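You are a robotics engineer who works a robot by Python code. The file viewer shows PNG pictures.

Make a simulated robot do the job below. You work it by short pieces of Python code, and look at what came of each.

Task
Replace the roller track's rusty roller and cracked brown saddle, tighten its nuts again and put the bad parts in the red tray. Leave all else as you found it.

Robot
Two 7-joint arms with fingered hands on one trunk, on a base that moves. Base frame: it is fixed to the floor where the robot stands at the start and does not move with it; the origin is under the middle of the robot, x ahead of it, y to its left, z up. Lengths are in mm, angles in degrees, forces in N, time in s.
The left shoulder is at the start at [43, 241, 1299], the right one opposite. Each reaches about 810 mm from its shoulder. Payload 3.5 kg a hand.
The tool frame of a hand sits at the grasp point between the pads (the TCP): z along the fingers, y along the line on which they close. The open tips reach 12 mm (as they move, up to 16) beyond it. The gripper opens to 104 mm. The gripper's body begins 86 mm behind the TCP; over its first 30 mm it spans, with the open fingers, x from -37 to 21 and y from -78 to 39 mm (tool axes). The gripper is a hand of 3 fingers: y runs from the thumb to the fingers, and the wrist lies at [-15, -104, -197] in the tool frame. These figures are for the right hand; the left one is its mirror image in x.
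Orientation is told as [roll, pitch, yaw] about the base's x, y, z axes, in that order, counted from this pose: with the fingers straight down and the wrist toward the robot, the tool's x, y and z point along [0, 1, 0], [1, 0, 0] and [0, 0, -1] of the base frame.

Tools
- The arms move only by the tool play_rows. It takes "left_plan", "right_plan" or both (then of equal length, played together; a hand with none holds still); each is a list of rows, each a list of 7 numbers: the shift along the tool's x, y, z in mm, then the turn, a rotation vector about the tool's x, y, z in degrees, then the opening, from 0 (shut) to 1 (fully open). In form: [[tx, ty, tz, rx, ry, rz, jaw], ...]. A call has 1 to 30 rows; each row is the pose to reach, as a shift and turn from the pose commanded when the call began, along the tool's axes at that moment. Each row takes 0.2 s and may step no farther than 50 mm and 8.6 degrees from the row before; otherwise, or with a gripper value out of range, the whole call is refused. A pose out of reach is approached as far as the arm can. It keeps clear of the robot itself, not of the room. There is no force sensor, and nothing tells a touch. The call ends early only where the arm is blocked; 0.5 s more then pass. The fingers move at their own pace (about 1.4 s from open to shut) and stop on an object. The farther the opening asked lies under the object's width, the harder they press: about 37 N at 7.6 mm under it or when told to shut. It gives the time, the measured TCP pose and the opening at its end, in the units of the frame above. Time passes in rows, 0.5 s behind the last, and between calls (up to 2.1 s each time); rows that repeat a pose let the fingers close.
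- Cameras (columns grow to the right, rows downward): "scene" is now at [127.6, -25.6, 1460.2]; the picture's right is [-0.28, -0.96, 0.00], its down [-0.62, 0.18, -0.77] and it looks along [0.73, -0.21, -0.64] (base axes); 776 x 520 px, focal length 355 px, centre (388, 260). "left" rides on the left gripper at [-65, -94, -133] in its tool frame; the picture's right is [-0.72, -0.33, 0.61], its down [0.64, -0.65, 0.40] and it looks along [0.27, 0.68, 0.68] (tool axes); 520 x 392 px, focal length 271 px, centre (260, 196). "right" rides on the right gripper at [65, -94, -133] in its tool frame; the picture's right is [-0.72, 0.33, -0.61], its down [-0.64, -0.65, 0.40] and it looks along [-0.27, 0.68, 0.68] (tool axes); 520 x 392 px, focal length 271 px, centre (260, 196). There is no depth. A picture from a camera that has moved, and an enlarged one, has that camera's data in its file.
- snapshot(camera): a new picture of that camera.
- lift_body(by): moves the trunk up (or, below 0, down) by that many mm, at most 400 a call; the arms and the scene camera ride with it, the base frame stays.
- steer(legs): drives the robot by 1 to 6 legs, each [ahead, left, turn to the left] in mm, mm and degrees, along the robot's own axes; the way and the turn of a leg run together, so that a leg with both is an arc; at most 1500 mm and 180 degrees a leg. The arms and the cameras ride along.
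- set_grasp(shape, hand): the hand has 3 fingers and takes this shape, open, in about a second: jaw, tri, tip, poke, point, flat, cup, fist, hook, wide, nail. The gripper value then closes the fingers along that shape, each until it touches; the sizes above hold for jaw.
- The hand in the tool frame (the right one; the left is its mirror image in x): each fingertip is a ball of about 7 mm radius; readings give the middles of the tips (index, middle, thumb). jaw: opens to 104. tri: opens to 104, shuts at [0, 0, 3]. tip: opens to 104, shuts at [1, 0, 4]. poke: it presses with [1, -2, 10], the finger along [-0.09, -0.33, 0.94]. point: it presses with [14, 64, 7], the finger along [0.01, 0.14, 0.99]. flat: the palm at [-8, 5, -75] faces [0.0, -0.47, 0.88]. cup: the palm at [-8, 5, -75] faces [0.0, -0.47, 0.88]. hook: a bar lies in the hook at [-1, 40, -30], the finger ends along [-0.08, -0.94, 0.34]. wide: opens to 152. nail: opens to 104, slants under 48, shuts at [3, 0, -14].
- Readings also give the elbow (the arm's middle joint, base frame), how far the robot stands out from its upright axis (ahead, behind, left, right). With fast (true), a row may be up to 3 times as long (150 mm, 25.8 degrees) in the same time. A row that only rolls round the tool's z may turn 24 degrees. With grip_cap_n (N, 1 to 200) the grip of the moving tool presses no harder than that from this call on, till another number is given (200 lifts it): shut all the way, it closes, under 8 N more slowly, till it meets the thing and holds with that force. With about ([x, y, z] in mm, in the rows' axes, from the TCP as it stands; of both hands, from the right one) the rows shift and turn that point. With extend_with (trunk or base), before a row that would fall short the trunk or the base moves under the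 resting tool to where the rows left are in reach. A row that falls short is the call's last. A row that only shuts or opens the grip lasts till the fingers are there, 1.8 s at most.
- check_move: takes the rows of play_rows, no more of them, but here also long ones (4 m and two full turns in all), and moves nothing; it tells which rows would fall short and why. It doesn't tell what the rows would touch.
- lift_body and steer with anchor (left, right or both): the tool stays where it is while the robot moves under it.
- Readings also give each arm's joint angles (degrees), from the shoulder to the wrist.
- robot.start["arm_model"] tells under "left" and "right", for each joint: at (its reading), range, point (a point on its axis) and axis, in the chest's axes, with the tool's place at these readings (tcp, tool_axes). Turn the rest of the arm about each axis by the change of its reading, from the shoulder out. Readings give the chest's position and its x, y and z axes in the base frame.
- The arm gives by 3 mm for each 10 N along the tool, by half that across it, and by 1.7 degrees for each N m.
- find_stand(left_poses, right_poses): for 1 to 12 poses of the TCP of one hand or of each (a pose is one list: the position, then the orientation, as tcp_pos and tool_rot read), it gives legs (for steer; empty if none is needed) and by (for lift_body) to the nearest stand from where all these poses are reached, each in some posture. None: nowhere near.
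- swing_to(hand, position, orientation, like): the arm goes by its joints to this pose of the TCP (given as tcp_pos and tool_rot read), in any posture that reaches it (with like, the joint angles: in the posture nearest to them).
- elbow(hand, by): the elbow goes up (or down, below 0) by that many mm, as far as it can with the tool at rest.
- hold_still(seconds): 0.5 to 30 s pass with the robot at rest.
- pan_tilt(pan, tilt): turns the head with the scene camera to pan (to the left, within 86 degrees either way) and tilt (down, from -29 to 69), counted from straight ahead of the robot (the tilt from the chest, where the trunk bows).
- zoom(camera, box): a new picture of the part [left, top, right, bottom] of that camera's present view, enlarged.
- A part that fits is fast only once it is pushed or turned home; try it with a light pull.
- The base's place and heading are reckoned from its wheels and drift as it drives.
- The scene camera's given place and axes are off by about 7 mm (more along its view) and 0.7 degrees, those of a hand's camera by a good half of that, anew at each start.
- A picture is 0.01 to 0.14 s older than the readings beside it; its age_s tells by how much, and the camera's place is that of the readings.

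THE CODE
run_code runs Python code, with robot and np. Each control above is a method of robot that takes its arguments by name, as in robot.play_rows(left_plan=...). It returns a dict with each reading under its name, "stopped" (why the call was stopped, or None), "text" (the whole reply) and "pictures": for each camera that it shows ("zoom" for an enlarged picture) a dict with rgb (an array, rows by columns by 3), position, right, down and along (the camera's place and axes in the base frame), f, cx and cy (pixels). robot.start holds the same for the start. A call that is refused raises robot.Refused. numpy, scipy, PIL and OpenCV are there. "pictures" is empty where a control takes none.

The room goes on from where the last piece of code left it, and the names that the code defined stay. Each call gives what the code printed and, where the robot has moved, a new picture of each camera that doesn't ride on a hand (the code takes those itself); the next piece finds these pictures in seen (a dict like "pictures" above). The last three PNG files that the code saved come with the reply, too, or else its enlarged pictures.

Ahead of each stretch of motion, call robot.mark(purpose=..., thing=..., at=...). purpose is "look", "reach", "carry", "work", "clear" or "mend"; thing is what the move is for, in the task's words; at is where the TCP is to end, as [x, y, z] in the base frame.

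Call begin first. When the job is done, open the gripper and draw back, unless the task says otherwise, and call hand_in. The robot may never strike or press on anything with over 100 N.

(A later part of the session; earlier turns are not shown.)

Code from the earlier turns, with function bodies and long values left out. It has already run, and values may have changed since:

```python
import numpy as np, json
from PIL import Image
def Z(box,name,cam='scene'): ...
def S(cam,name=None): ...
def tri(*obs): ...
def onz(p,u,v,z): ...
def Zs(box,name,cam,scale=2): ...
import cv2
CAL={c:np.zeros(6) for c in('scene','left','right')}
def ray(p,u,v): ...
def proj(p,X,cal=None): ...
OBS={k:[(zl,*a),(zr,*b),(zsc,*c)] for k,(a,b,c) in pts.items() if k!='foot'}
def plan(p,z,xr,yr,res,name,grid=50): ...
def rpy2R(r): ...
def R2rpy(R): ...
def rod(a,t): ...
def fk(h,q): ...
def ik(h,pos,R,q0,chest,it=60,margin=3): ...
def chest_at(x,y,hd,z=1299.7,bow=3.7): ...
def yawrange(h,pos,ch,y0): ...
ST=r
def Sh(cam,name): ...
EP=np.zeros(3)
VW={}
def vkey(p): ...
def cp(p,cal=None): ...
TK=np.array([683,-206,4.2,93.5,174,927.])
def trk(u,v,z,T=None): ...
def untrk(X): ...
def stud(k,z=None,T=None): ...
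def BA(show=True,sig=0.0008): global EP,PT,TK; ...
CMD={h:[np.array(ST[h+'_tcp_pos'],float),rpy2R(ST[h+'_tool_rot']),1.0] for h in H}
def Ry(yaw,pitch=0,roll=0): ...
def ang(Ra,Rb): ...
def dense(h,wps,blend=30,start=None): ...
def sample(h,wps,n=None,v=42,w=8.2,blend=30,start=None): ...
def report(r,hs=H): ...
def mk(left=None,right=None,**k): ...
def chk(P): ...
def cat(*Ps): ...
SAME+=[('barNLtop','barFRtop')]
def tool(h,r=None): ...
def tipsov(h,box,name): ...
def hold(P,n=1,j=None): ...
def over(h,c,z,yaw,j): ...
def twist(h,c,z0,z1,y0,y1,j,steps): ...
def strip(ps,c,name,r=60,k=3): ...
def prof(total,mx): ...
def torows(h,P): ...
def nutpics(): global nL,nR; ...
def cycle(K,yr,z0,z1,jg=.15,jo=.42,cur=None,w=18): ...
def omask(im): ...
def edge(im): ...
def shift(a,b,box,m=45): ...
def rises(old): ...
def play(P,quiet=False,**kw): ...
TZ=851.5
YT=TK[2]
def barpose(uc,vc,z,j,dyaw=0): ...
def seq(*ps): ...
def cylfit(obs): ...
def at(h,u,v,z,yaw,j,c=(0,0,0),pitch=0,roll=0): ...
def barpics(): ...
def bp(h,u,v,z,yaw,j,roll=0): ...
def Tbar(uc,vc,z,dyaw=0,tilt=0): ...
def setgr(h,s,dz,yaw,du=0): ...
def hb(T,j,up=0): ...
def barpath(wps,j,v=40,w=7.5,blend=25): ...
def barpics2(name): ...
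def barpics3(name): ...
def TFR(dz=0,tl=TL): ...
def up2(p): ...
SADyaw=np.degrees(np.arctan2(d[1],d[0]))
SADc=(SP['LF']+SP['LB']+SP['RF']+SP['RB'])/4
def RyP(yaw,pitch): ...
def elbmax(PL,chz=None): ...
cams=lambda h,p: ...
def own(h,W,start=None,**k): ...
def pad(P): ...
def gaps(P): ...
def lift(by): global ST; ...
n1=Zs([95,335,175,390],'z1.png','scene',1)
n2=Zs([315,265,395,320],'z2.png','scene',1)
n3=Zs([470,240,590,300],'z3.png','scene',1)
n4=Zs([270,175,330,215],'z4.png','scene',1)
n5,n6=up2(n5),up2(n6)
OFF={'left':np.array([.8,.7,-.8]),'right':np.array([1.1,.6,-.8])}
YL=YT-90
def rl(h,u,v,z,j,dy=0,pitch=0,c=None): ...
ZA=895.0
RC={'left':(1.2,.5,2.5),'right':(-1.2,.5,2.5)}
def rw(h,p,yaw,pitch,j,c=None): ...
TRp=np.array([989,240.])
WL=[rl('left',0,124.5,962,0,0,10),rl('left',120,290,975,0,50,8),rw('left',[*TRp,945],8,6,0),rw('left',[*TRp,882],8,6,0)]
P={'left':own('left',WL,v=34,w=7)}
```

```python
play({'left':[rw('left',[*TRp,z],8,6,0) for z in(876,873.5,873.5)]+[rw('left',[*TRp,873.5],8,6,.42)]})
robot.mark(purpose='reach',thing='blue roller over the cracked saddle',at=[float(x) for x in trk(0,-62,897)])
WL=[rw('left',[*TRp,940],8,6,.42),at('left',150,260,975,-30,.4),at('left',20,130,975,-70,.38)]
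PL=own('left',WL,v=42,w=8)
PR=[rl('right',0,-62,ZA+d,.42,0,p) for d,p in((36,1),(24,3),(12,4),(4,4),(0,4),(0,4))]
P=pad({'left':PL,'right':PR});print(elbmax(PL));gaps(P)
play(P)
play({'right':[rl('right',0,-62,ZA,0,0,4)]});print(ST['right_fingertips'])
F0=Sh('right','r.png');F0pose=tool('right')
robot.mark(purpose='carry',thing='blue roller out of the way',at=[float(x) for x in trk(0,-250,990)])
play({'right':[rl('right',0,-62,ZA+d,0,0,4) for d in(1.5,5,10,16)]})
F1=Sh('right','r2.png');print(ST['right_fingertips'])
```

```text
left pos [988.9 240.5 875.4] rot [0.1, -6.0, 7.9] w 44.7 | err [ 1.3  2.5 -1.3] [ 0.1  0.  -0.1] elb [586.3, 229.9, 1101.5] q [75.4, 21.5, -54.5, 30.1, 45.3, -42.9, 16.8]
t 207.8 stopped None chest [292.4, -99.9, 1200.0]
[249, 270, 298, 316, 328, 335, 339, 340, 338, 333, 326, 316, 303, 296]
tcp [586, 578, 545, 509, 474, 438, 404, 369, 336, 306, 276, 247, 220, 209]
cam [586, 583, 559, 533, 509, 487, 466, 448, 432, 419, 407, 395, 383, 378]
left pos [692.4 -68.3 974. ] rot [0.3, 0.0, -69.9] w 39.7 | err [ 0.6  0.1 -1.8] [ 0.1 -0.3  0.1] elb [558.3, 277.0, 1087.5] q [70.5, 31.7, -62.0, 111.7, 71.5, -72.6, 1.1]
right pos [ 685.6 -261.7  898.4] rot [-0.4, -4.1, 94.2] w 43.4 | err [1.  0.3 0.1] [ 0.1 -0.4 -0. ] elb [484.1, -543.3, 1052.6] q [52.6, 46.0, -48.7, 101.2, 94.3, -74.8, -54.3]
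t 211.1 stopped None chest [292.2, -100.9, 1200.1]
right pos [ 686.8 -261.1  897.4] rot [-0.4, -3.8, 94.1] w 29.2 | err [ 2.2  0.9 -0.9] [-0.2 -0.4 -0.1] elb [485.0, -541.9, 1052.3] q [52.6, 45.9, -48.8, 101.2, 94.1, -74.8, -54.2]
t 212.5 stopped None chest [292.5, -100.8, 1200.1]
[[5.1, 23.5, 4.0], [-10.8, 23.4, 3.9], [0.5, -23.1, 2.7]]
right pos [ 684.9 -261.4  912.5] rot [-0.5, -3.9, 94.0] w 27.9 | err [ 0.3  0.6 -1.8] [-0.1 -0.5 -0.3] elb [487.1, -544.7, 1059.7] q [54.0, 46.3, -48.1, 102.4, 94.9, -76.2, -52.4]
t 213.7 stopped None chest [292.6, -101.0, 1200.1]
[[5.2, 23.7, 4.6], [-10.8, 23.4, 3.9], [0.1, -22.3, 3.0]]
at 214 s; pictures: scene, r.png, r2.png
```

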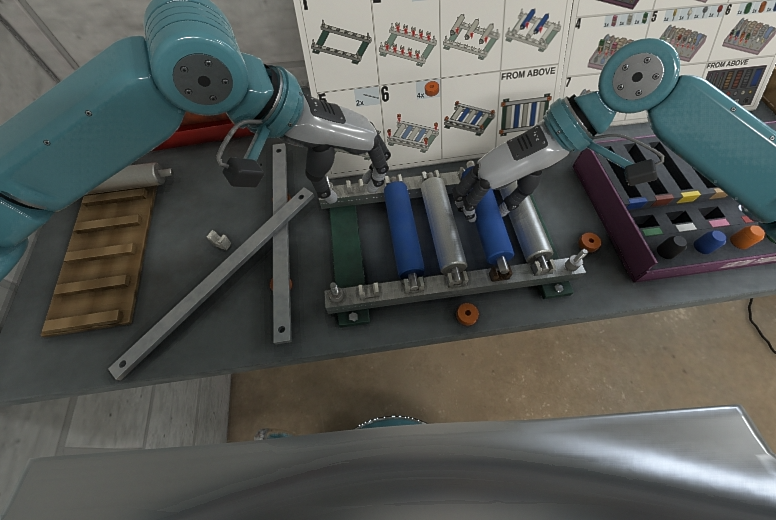

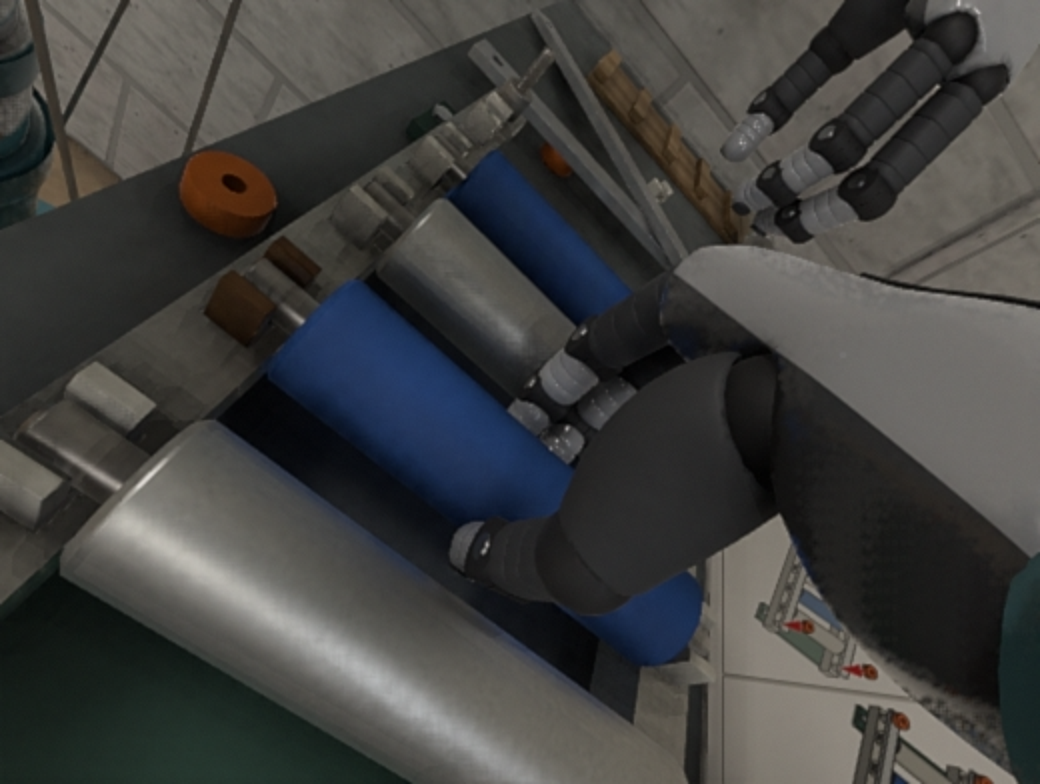

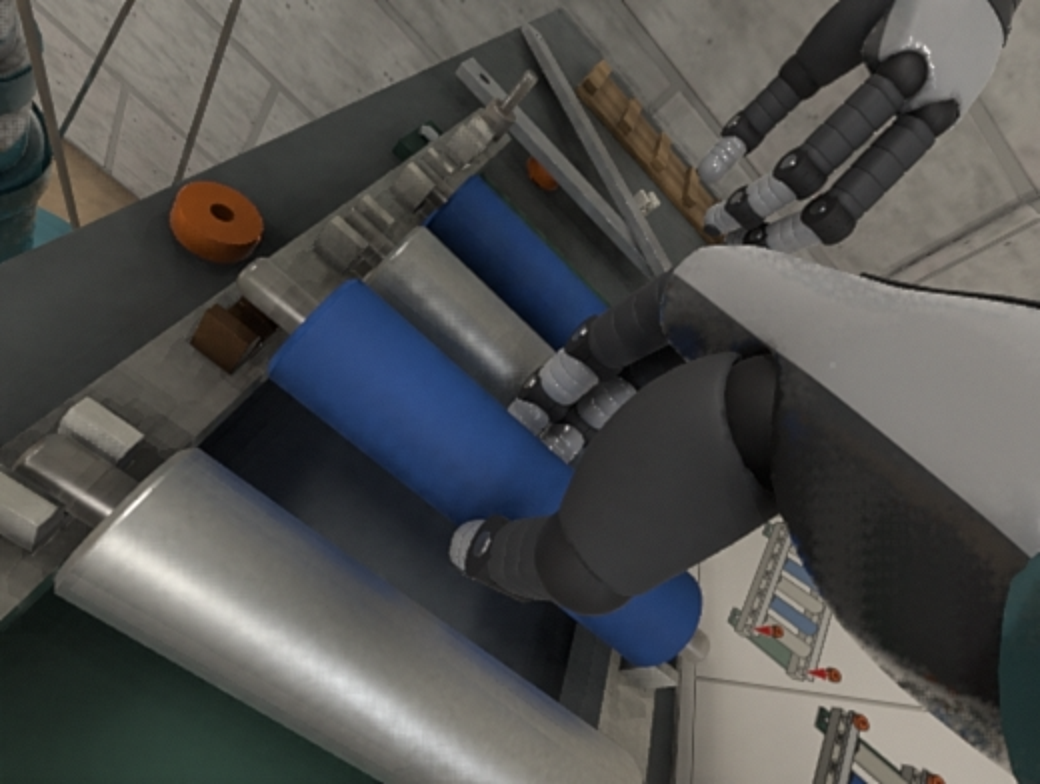

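```python
SCN=(2.5,.3,0)
def sd(u,v,z,j,dy=0,c=None,pitch=0,roll=0): return at('left',u,v,z,YL+dy,j,c if c is not None else SCN,pitch,roll)
WR=[rl('right',0,-62,957,0,0,4),rl('right',0,-215,957,0,0,4)]
WL=[sd(-40,40,975,.38,8),sd(-93,-62,965,.38),sd(-93,-62,928,.38)]
P=pad({'left':own('left',WL,v=30),'right':own('right',WR,v=32,blend=15)});gaps(P)
robot.mark(purpose='reach',thing='cracked brown saddle',at=[float(x) for x in trk(-93,-62,900)])
play(P)
G0=Sh('left','l.png');G1=Sh('right','r.png');Zs([440,230,560,310],'z1.png','scene',1)
```

```text
tcp [186, 161, 165, 172, 179, 185, 192, 187, 181, 183]
cam [361, 342, 349, 358, 365, 372, 379, 372, 363, 364]
left pos [ 590.3 -268.   927.4] rot [-0.1, 0.2, -85.6] w 39.7 | err [-0.4  0.1 -1.4] [0.2 0.1 0.2] elb [578.5, 109.2, 1060.7] q [69.7, -0.6, -76.8, 98.3, 59.3, -69.2, 6.5]
right pos [ 696.2 -413.4  958.6] rot [-0.5, -3.9, 94.0] w 28.1 | err [ 0.4  1.2 -1.7] [-0.1 -0.5 -0.3] elb [449.3, -591.7, 1101.9] q [54.4, 59.8, -38.0, 90.2, 108.7, -89.7, -71.3]
t 216.2 stopped None chest [292.7, -101.1, 1199.9]
at 216 s; pictures: scene, l.png, r.png, z1.png
```

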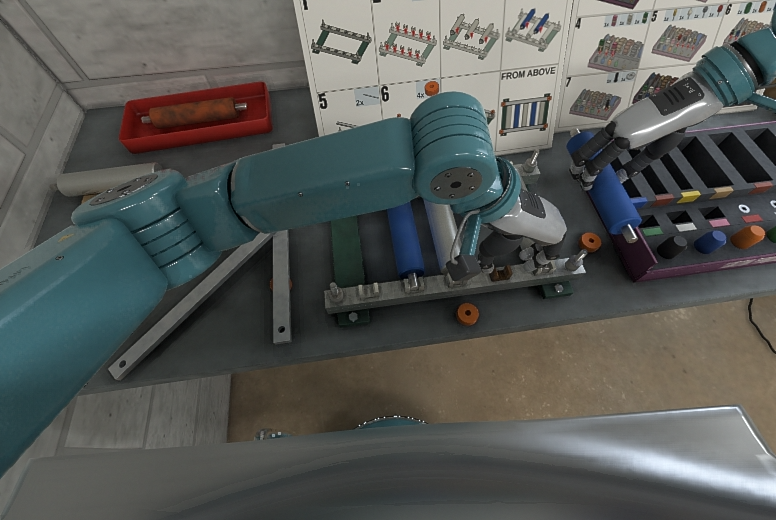

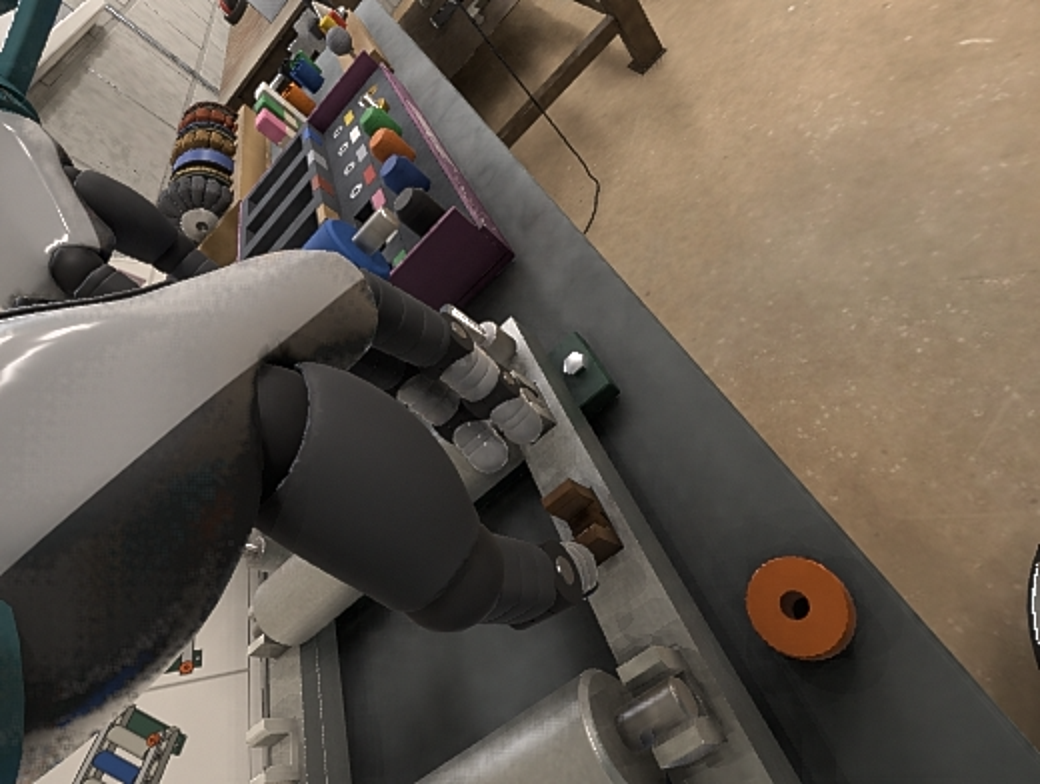

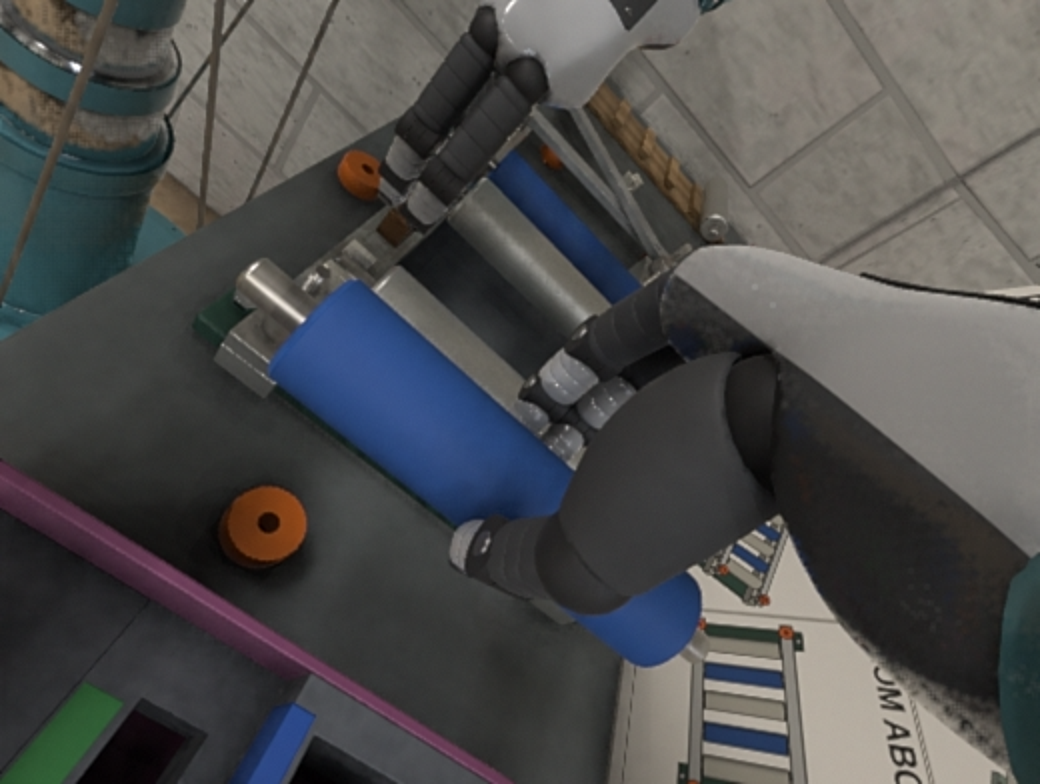

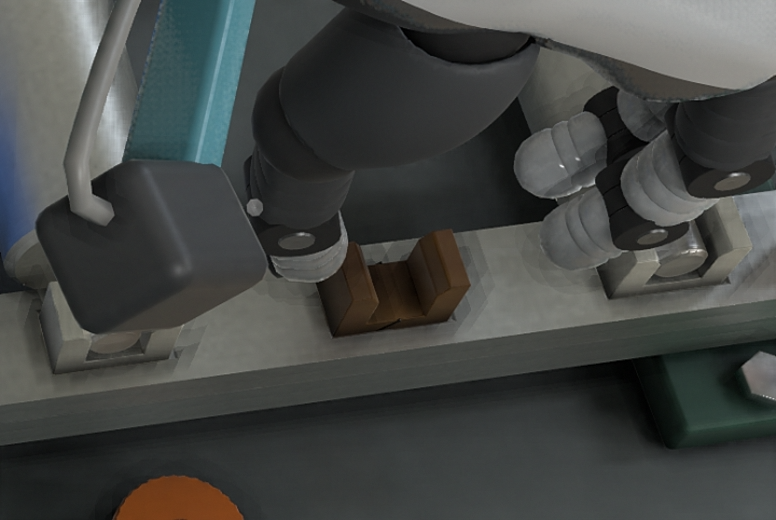

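```python
SW,STH,SH=13.,7.,24.6   # half width, half thickness, height; frame: x along the thickness, y along the width, origin at the top
def sadpts():
    prof_=[(-SW,0),(-9.3,0),(-6.6,-4),(-6.6,-14.2),(6.6,-14.2),(6.6,-4),(9.3,0),(SW,0),(SW,-SH),(-SW,-SH)]
    E=[]
    for x in(-STH,STH):
        for a,b in zip(prof_,prof_[1:]+prof_[:1]):E.append(((x,*a),(x,*b)))
    for a in prof_:E.append(((-STH,*a),(STH,*a)))
    return np.array(E,float)
def draw(p,E,T,im=None,col=(0,255,0)):
    im=p['rgb'].copy() if im is None else im
    uv=proj(p,E@T[1].T+T[0])
    for a,b in uv: cv2.line(im,tuple((a*8).round().astype(int)),tuple((b*8).round().astype(int)),col,1,cv2.LINE_AA,3)
    return im
RT=rod([0,0,1],np.radians(YT))
h1=Zs([255,222,335,292],'z1.png','left',2)
Image.fromarray(draw(h1,sadpts(),(trk(-93,-62,903),RT))).save('z2.png')
```

```text
at 216 s; pictures: z1.png, z2.png
```

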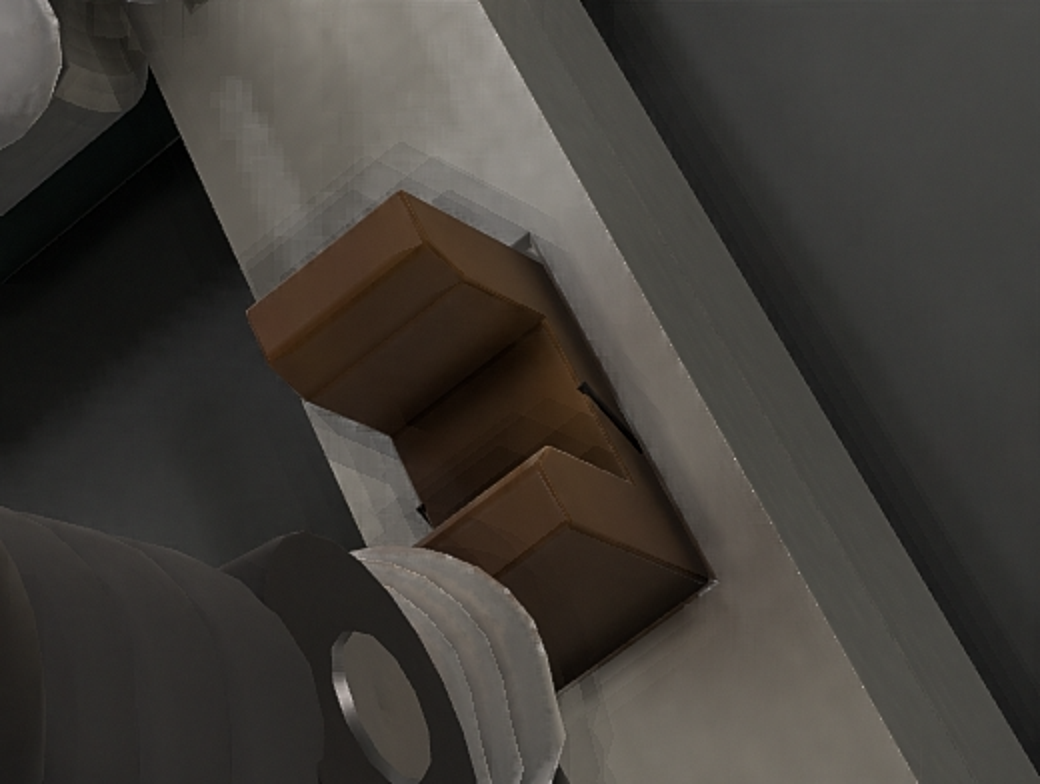

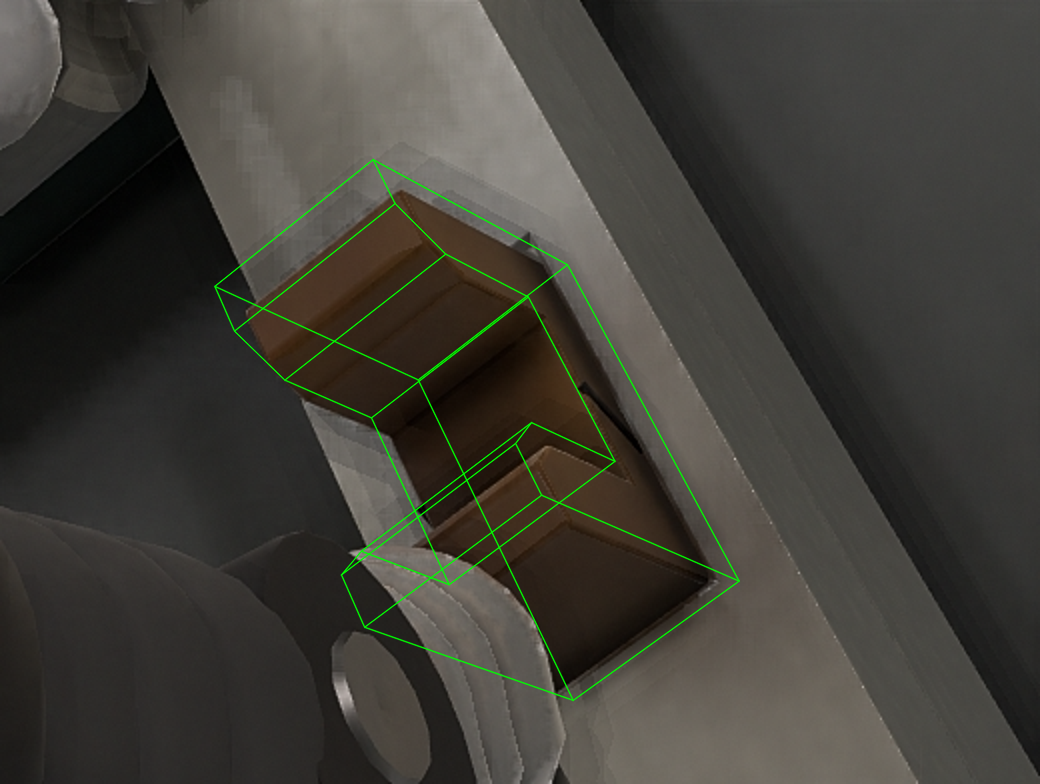

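```python
OBS['bsNR']=[(h1,401,190),(n6,186,274),(n3,275,283)]
OBS['bsFR']=[(h1,247,312),(n6,323,373),(n3,256,226)]
OBS['bsNL']=[(h1,571,522),(n6,386,110),(n3,159,300)]
OBS['bsFL']=[(n6,504,204),(n3,139,241)]
OBS['pk4R']=[(h1,529,232),(n6,140,348),(n3,264,319)]
OBS['pk4L']+=[(h1,719,581),(n3,138,336)]
OBS['NL']+=[(n5,522,358),(n2,177,183)];OBS['bolt']+=[(n5,648,317),(n2,373,484)];OBS['NR']+=[(n3,741,137)];OBS['boltR']+=[(n3,574,374),(G0,573,363)]
SAME+=[('bsNR','bsFR'),('bsNR','bsNL'),('bsNR','bsFL'),('pk4R','pk4L')]
BA(False)
for n in('bsNR','bsFR','bsNL','bsFL','pk4R','pk4L','pk5R','barNL'):print(n,untrk(PT[n]),[round(float(np.linalg.norm(proj(p,PT[n])-[u,v])/p['f']*1000),1) for p,u,v in OBS[n]])
print('view corr',VW[vkey(h1)].round(2))
```

```text
{'scene': array([  0.6 ,  -0.62,   0.24,  -5.15,  -4.48, -10.79]), 'left': array([-0.21,  0.16,  0.04, -0.04,  1.71,  0.09]), 'right': array([-0.06, -0.24, -0.15,  0.41,  2.73, -3.23])} EP [ 1.75 -1.1   0.1 ] TK [ 682.05 -198.42    4.17   92.84  167.51  928.9 ] +- [0.36 0.32 0.09 0.17 0.26 1.95]
bsNR [-99.9 -74.6 902.5] [0.7, 0.7, 0.5]
bsFR [-86.2 -74.5 902.5] [0.4, 0.2, 0.4]
bsNL [-100.   -48.9  902.7] [0.2, 0.2, 0.4]
bsFL [-86.3 -48.8 902.5] [0.2, 0.9]
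pk4R [-100.8  -75.8  887.2] [0.5, 0.7, 1.2]
pk4L [-101.   -47.9  887.2] [1.4, 0.2, 0.6, 0.5, 0.4]
pk5R [-100.6 -137.7  887.2] [0.3, 0.2, 0.5]
barNL [-103.9  184.2  904.1] [1.8, 2.1, 0.5, 0.0, 0.7, 1.5, 0.2, 1.9]
view corr [ 0.02 -0.    0.02 -0.53 -0.6   0.22]
at 216 s; pictures: none, as the robot has not moved
```

```python
YT=TK[2];YL=YT-90;RT=rod([0,0,1],np.radians(YT))
def rawcam(p):
    "camera pose with only the mounting error, no per-view correction"
    return cp(p,(CAL,EP,{}))
def toolT(h):
    p=S(h);p['cam']=h;return p
def intool(h,p,X,pose=None):
    "point X (fitted world frame) in the tool frame of hand h, as seen from view p"
    o,R=cp(p);o0,R0_=rawcam(p);Xr=o0+R0_@(R.T@(X-o));t,Rt=pose or tool(h);return Rt.T@(Xr-t)
c=intool('left',h1,trk(-93.1,-61.7,902.5));print(c.round(1))
p0,Rc,_=CMD['left']
goal=np.array([2.5,.3,-1.8])
pT=p0+Rc@(c-goal);print((pT-p0).round(1))
P={'left':[[pT+[0,0,d],Rc,.35] for d in(16,6,1.5,0)]+[[pT,Rc,.1]]}
play(P,grip_cap_n=20);print(ST['left_fingertips'])
PK=[pT.copy(),Rc.copy()]
h2=Zs([235,205,315,275],'z1.png','left',2);h2pose=tool('left');Zs([470,240,550,295],'z3.png','scene',1)
robot.mark(purpose='work',thing='pull the cracked saddle out',at=[float(x) for x in pT+[0,0,14]])
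play({'left':[[pT+[0,0,d],Rc,.1] for d in(2,5,9,13)]});print(ST['left_fingertips'])
h3=Zs([235,205,315,275],'z2.png','left',2)
```

```text
[ 3.5 -1.7 25.3]
[  0.8   2.1 -27.1]
left pos [ 593.  -263.7  900.4] rot [-0.1, 0.2, -85.4] w 19.1 | err [ 1.4  2.4 -1.3] [0.2 0.1 0.4] elb [576.0, 112.6, 1048.4] q [67.0, 0.3, -78.7, 96.9, 57.3, -66.4, 4.8]
t 218.7 stopped None chest [294.0, -100.2, 1199.7]
[[-5.9, 18.8, 3.9], [11.9, 11.3, 2.0], [-0.1, -16.0, 2.1]]
left pos [ 591.4 -265.9  912.9] rot [-0.2, 0.1, -85.5] w 18.0 | err [-0.2  0.2 -1.8] [0.1 0.2 0.3] elb [577.2, 112.4, 1052.6] q [68.1, 0.0, -77.7, 97.7, 58.2, -67.8, 5.5]
t 219.9 stopped None chest [293.9, -100.3, 1199.7]
[[-5.9, 18.8, 3.9], [11.0, 12.5, 3.3], [1.8, -15.8, 2.3]]
at 220 s; pictures: scene, z1.png, z3.png, z2.png
```

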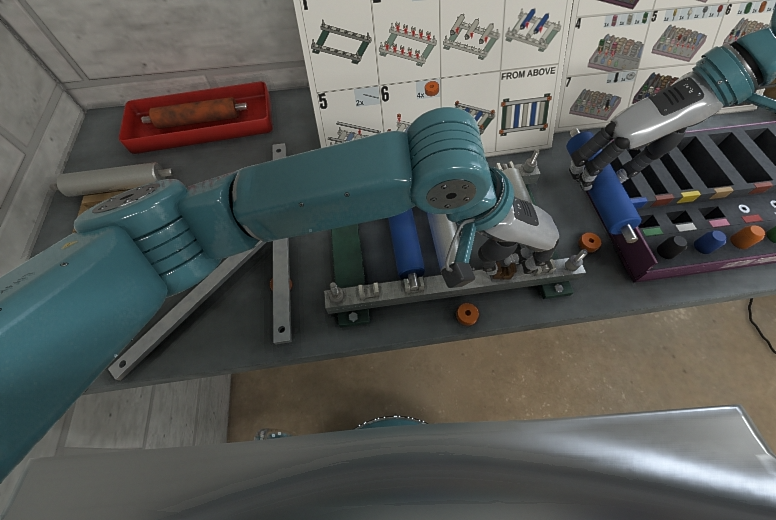

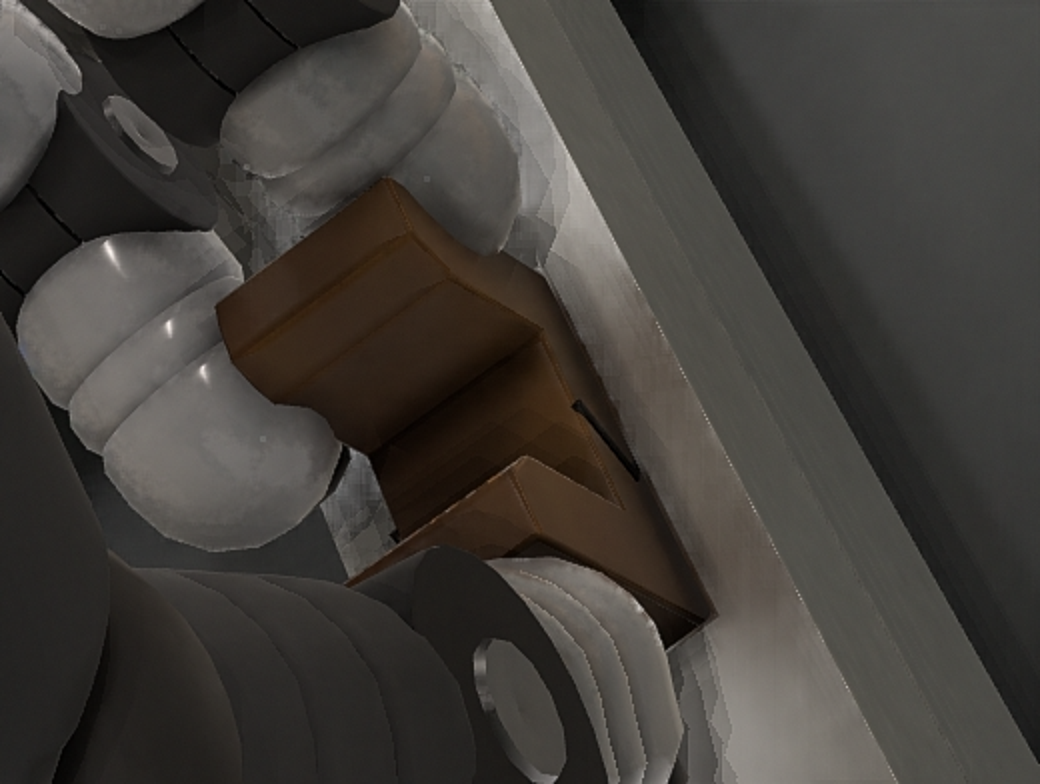

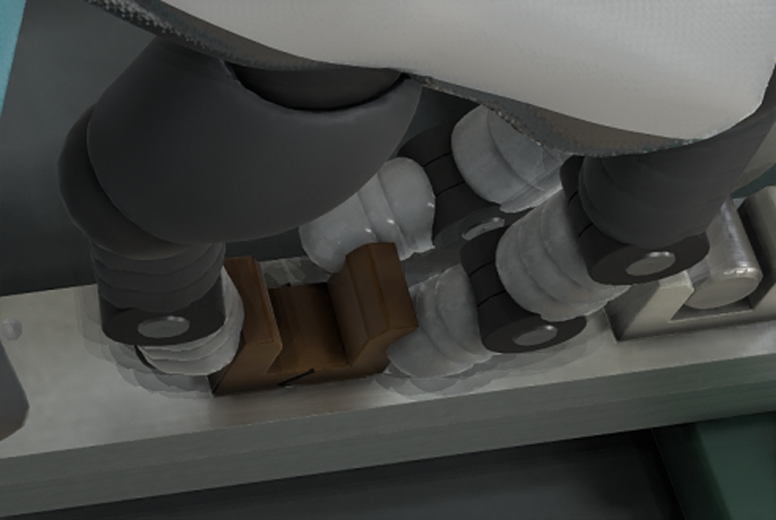

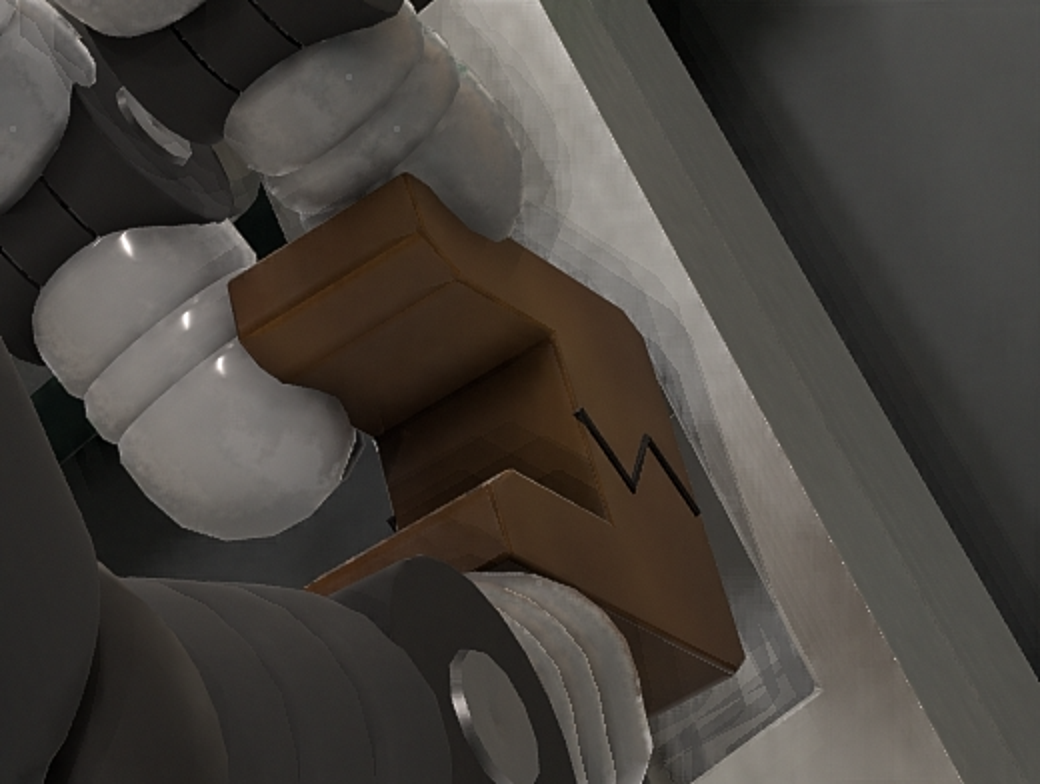

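```python
t1=Zs([200,75,290,145],'z1.png','scene',1)
t2=Zs([470,240,550,295],'z2.png','scene',1)
im=t1['rgb'].copy()
for X in([1005,125,855],[1003,141,873.5],[953,89.2,884.8],[1062.3,108.8,884.8]):
    cv2.circle(im,tuple(proj(t1,X).round().astype(int)),4,(0,255,0),1)
Image.fromarray(im).save('z1.png')
```

```text
at 220 s; pictures: z2.png, z1.png
```

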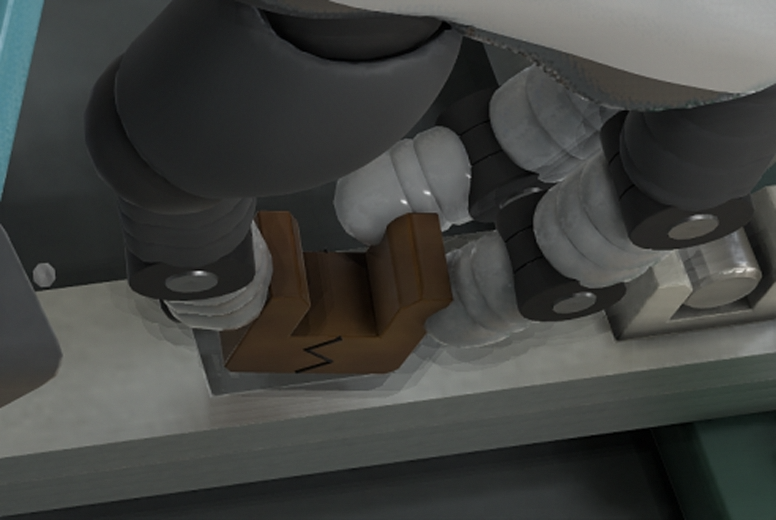

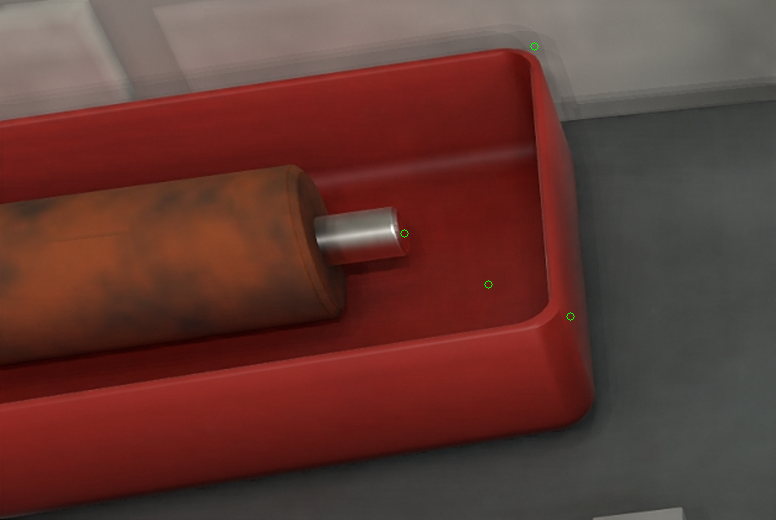

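```python
print(onz(t1,533,70,884.8),onz(t1,549,300,884.8))
TS=np.array([1003,127.])
def sw(p,yaw,pitch,j,c=(2.5,.3,0)): return rw('left',p,yaw,pitch,j,c)
WL=[[pT+[0,0,70],Rc,.1],sd(60,200,975,.1,45),sw([*TS,945],9,8,.1),sw([*TS,884],9,8,.1)]
P={'left':own('left',WL,v=38,w=7.5)};print(elbmax(P['left']));chk(cat(P,{'left':[sw([*TS,879],9,8,.1)]}))
print([untrk(p[0]).round().tolist() for p in P['left'][8:]])
```

```text
[1051.9  108.1  884.8] [959.3  95.1 884.8]
[118, 128, 161, 193, 223, 252, 278, 302, 322, 335, 334, 329, 321, 309, 294, 275, 248, 211, 190, 181]
21 rows: every row is in reach
left fingertips at the last pose, as now bent (base frame): [[1023.0, 121.0, 878.0], [1013.0, 137.0, 878.0], [987.0, 124.0, 875.0]]
[[41.0, 170.0, 975.0], [65.0, 198.0, 975.0], [99.0, 212.0, 971.0], [133.0, 224.0, 968.0], [168.0, 237.0, 964.0], [202.0, 249.0, 960.0], [237.0, 261.0, 957.0], [272.0, 273.0, 953.0], [306.0, 285.0, 950.0], [338.0, 296.0, 937.0], [343.0, 298.0, 901.0], [343.0, 298.0, 885.0]]
at 220 s; pictures: scene
```

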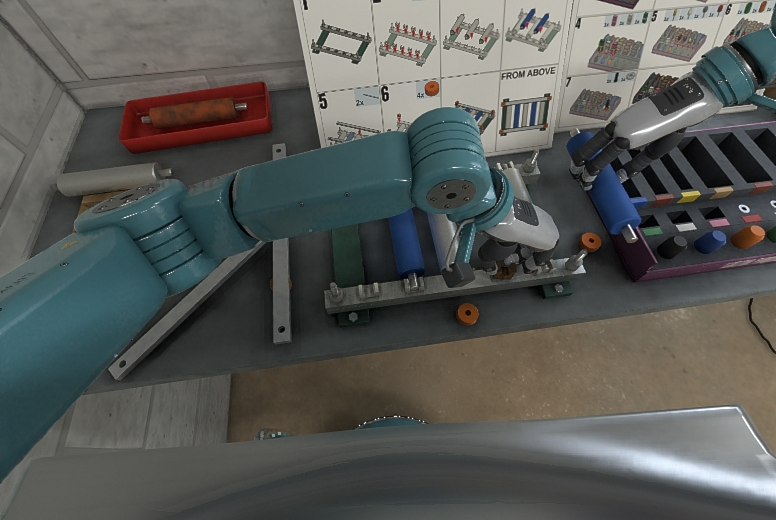

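```python
WL=[[pT+[0,0,70],Rc,.1],sd(70,235,975,.1,48),sw([*TS,945],9,8,.1),sw([*TS,884],9,8,.1)]
P={'left':own('left',WL,v=38,w=7.5)};print(max(elbmax(P['left'])))
robot.mark(purpose='carry',thing='cracked saddle to the red tray',at=[1003,127,880])
play(P)
Sh('left','l.png');Zs([200,55,300,145],'z1.png','scene',1);print(ST['left_fingertips'])
```

```text
354
left pos [1002.6  125.3  885.2] rot [0.2, -8.2, 8.9] w 18.3 | err [0.3 1.5 0.4] [ 0.2 -0.2 -0.1] elb [597.2, 170.5, 1101.3] q [76.0, 10.6, -56.9, 31.6, 30.4, -46.3, 35.5]
t 224.6 stopped None chest [293.8, -100.3, 1200.0]
[[-7.0, 16.7, 4.2], [10.8, 14.4, 4.2], [1.8, -15.8, 2.3]]
at 225 s; pictures: scene, l.png, z1.png
```

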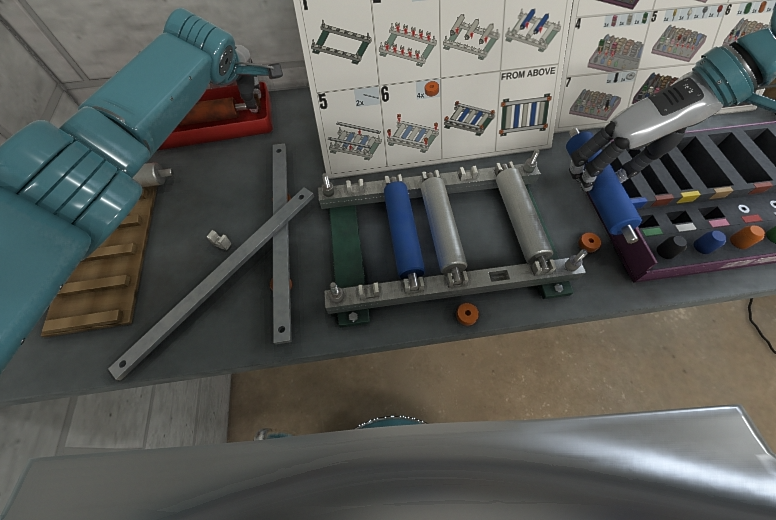

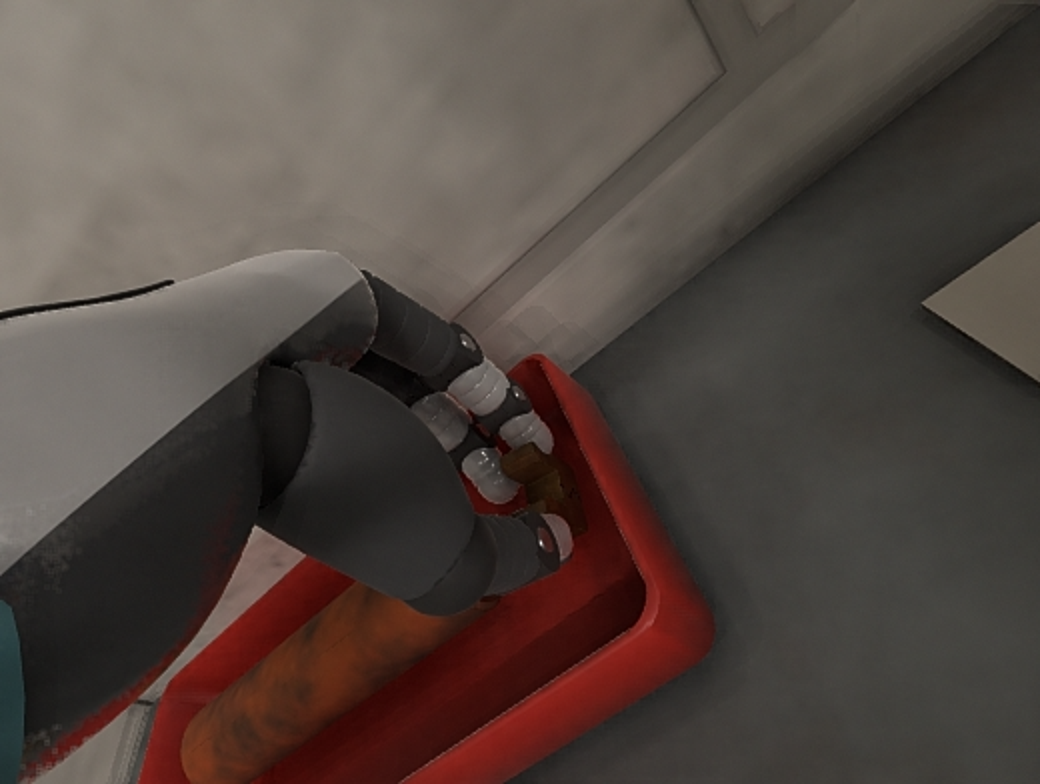

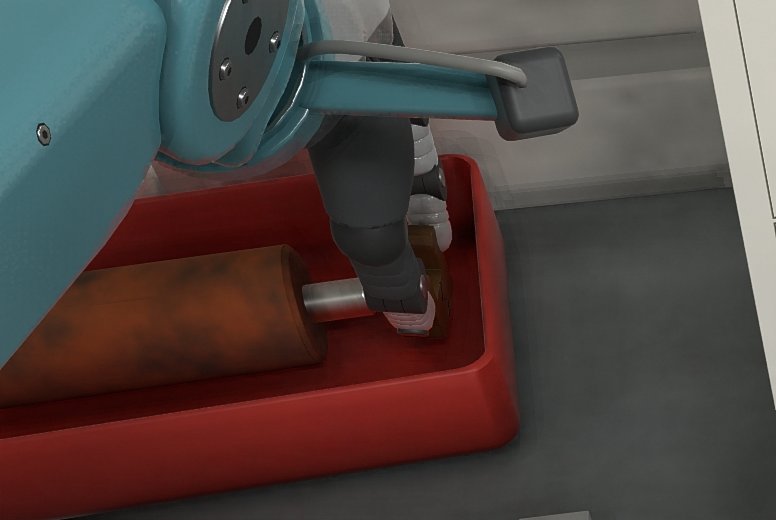

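```python
hL=onz(n1,275,271,TZ+9.8);hR=onz(n4,402,286,TZ+8.4+30.5);print('far bar holes',untrk(hL),untrk(hR),np.linalg.norm(hL-hR))
dv=(hL-hR)[:2]/np.linalg.norm((hL-hR)[:2]);print('saddle to bar centre line',abs(np.cross(dv,(SADc-hR)[:2])),'along',dv@(SADc-hR)[:2])
play({'left':[sw([*TS,z],9,8,.1) for z in(881,879)]+[sw([*TS,879],9,8,.35)]})
robot.mark(purpose='reach',thing='spare saddle',at=[697,151,874])
WL=[sw([*TS,945],9,8,.35),sw([850,150,960],-45,3,.4),sw([*SADc[:2],945],SADyaw-180,0,.45,(0,0,0))]
P={'left':own('left',WL,v=42,w=8.2)};print(elbmax(P['left']))
play(P)
r=robot.set_grasp(shape='tip',hand='left');ST=r;report(r);print(r['left_fingertips']);CMD['left'][2]=1.0
Sh('left','l.png')
```

```text
far bar holes [-135.4  461.2  861.3] [ 87.5 212.1 890.4] 335.4933829451782
saddle to bar centre line 55.40561120013402 along 132.20691452242417
left pos [1002.8  124.1  879.9] rot [0.2, -8.2, 8.9] w 34.9 | err [0.5 0.3 0.1] [ 0.2 -0.2 -0.1] elb [595.8, 168.4, 1100.2] q [76.0, 9.7, -56.9, 29.7, 30.4, -45.0, 35.1]
t 226.3 stopped None chest [293.8, -100.3, 1200.0]
[190, 221, 259, 287, 309, 327, 341, 352, 359, 363, 365, 367, 368, 368, 368, 368, 368, 367]
left pos [696.  151.5 944.6] rot [0.1, 0.4, -117.1] w 45.2 | err [-0.5  1.  -1.2] [ 0.3 -0.3 -0. ] elb [506.3, 349.9, 1100.3] q [65.6, 48.4, -51.4, 87.9, 105.3, -97.6, -80.5]
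t 230.4 stopped None chest [293.6, -100.3, 1198.5]
left pos [696.2 151.5 944.6] rot [0.0, 0.3, -116.9] w 99.2 | err [-0.3  1.  -1.2] [ 0.3 -0.1  0.2] elb [506.3, 349.9, 1100.3] q [65.6, 48.4, -51.4, 87.8, 105.3, -97.6, -80.5]
right pos [ 696.2 -413.2  958.5] rot [-0.3, -3.9, 94.1] w 28.0 | err [ 0.4  1.4 -1.8] [-0.1 -0.3 -0.1] elb [449.7, -594.6, 1098.3] q [54.5, 59.9, -37.9, 90.3, 108.7, -89.8, -71.2]
t 231.3 stopped None chest [293.5, -100.3, 1198.5]
[[0.3, 58.2, 1.8], [9.6, -4.3, -45.0], [0.2, -59.2, 1.7]]
at 231 s; pictures: scene, l.png
```

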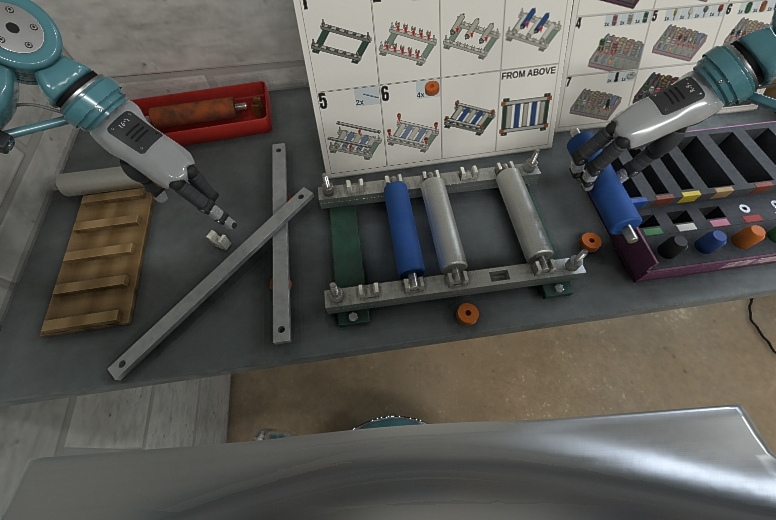

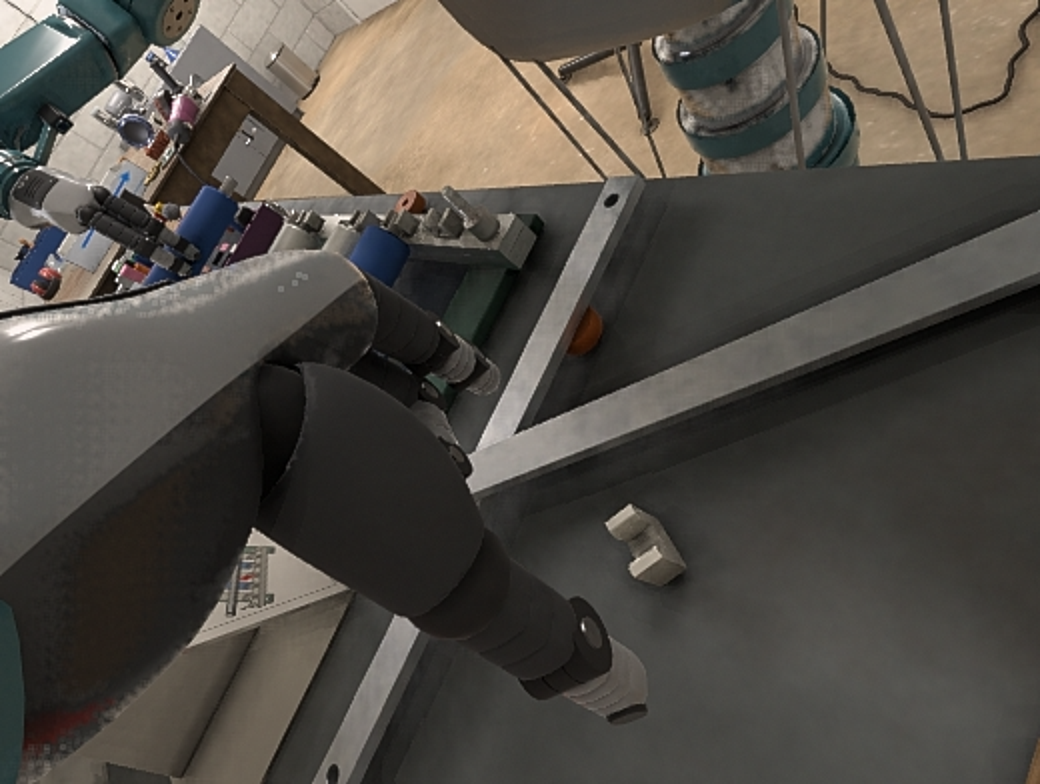

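```python
i1=Zs([290,240,360,300],'z1.png','left',2)
TSd=(np.array([*SADc[:2],876.6]),rod([0,0,1],np.radians(SADyaw-90)))
Image.fromarray(draw(i1,sadpts(),TSd)).save('z2.png')
i2=Zs([200,225,240,255],'z3.png','scene',1)
Image.fromarray(draw(i2,sadpts(),TSd)).save('z3.png')
```

```text
at 231 s; pictures: z1.png, z2.png, z3.png
```

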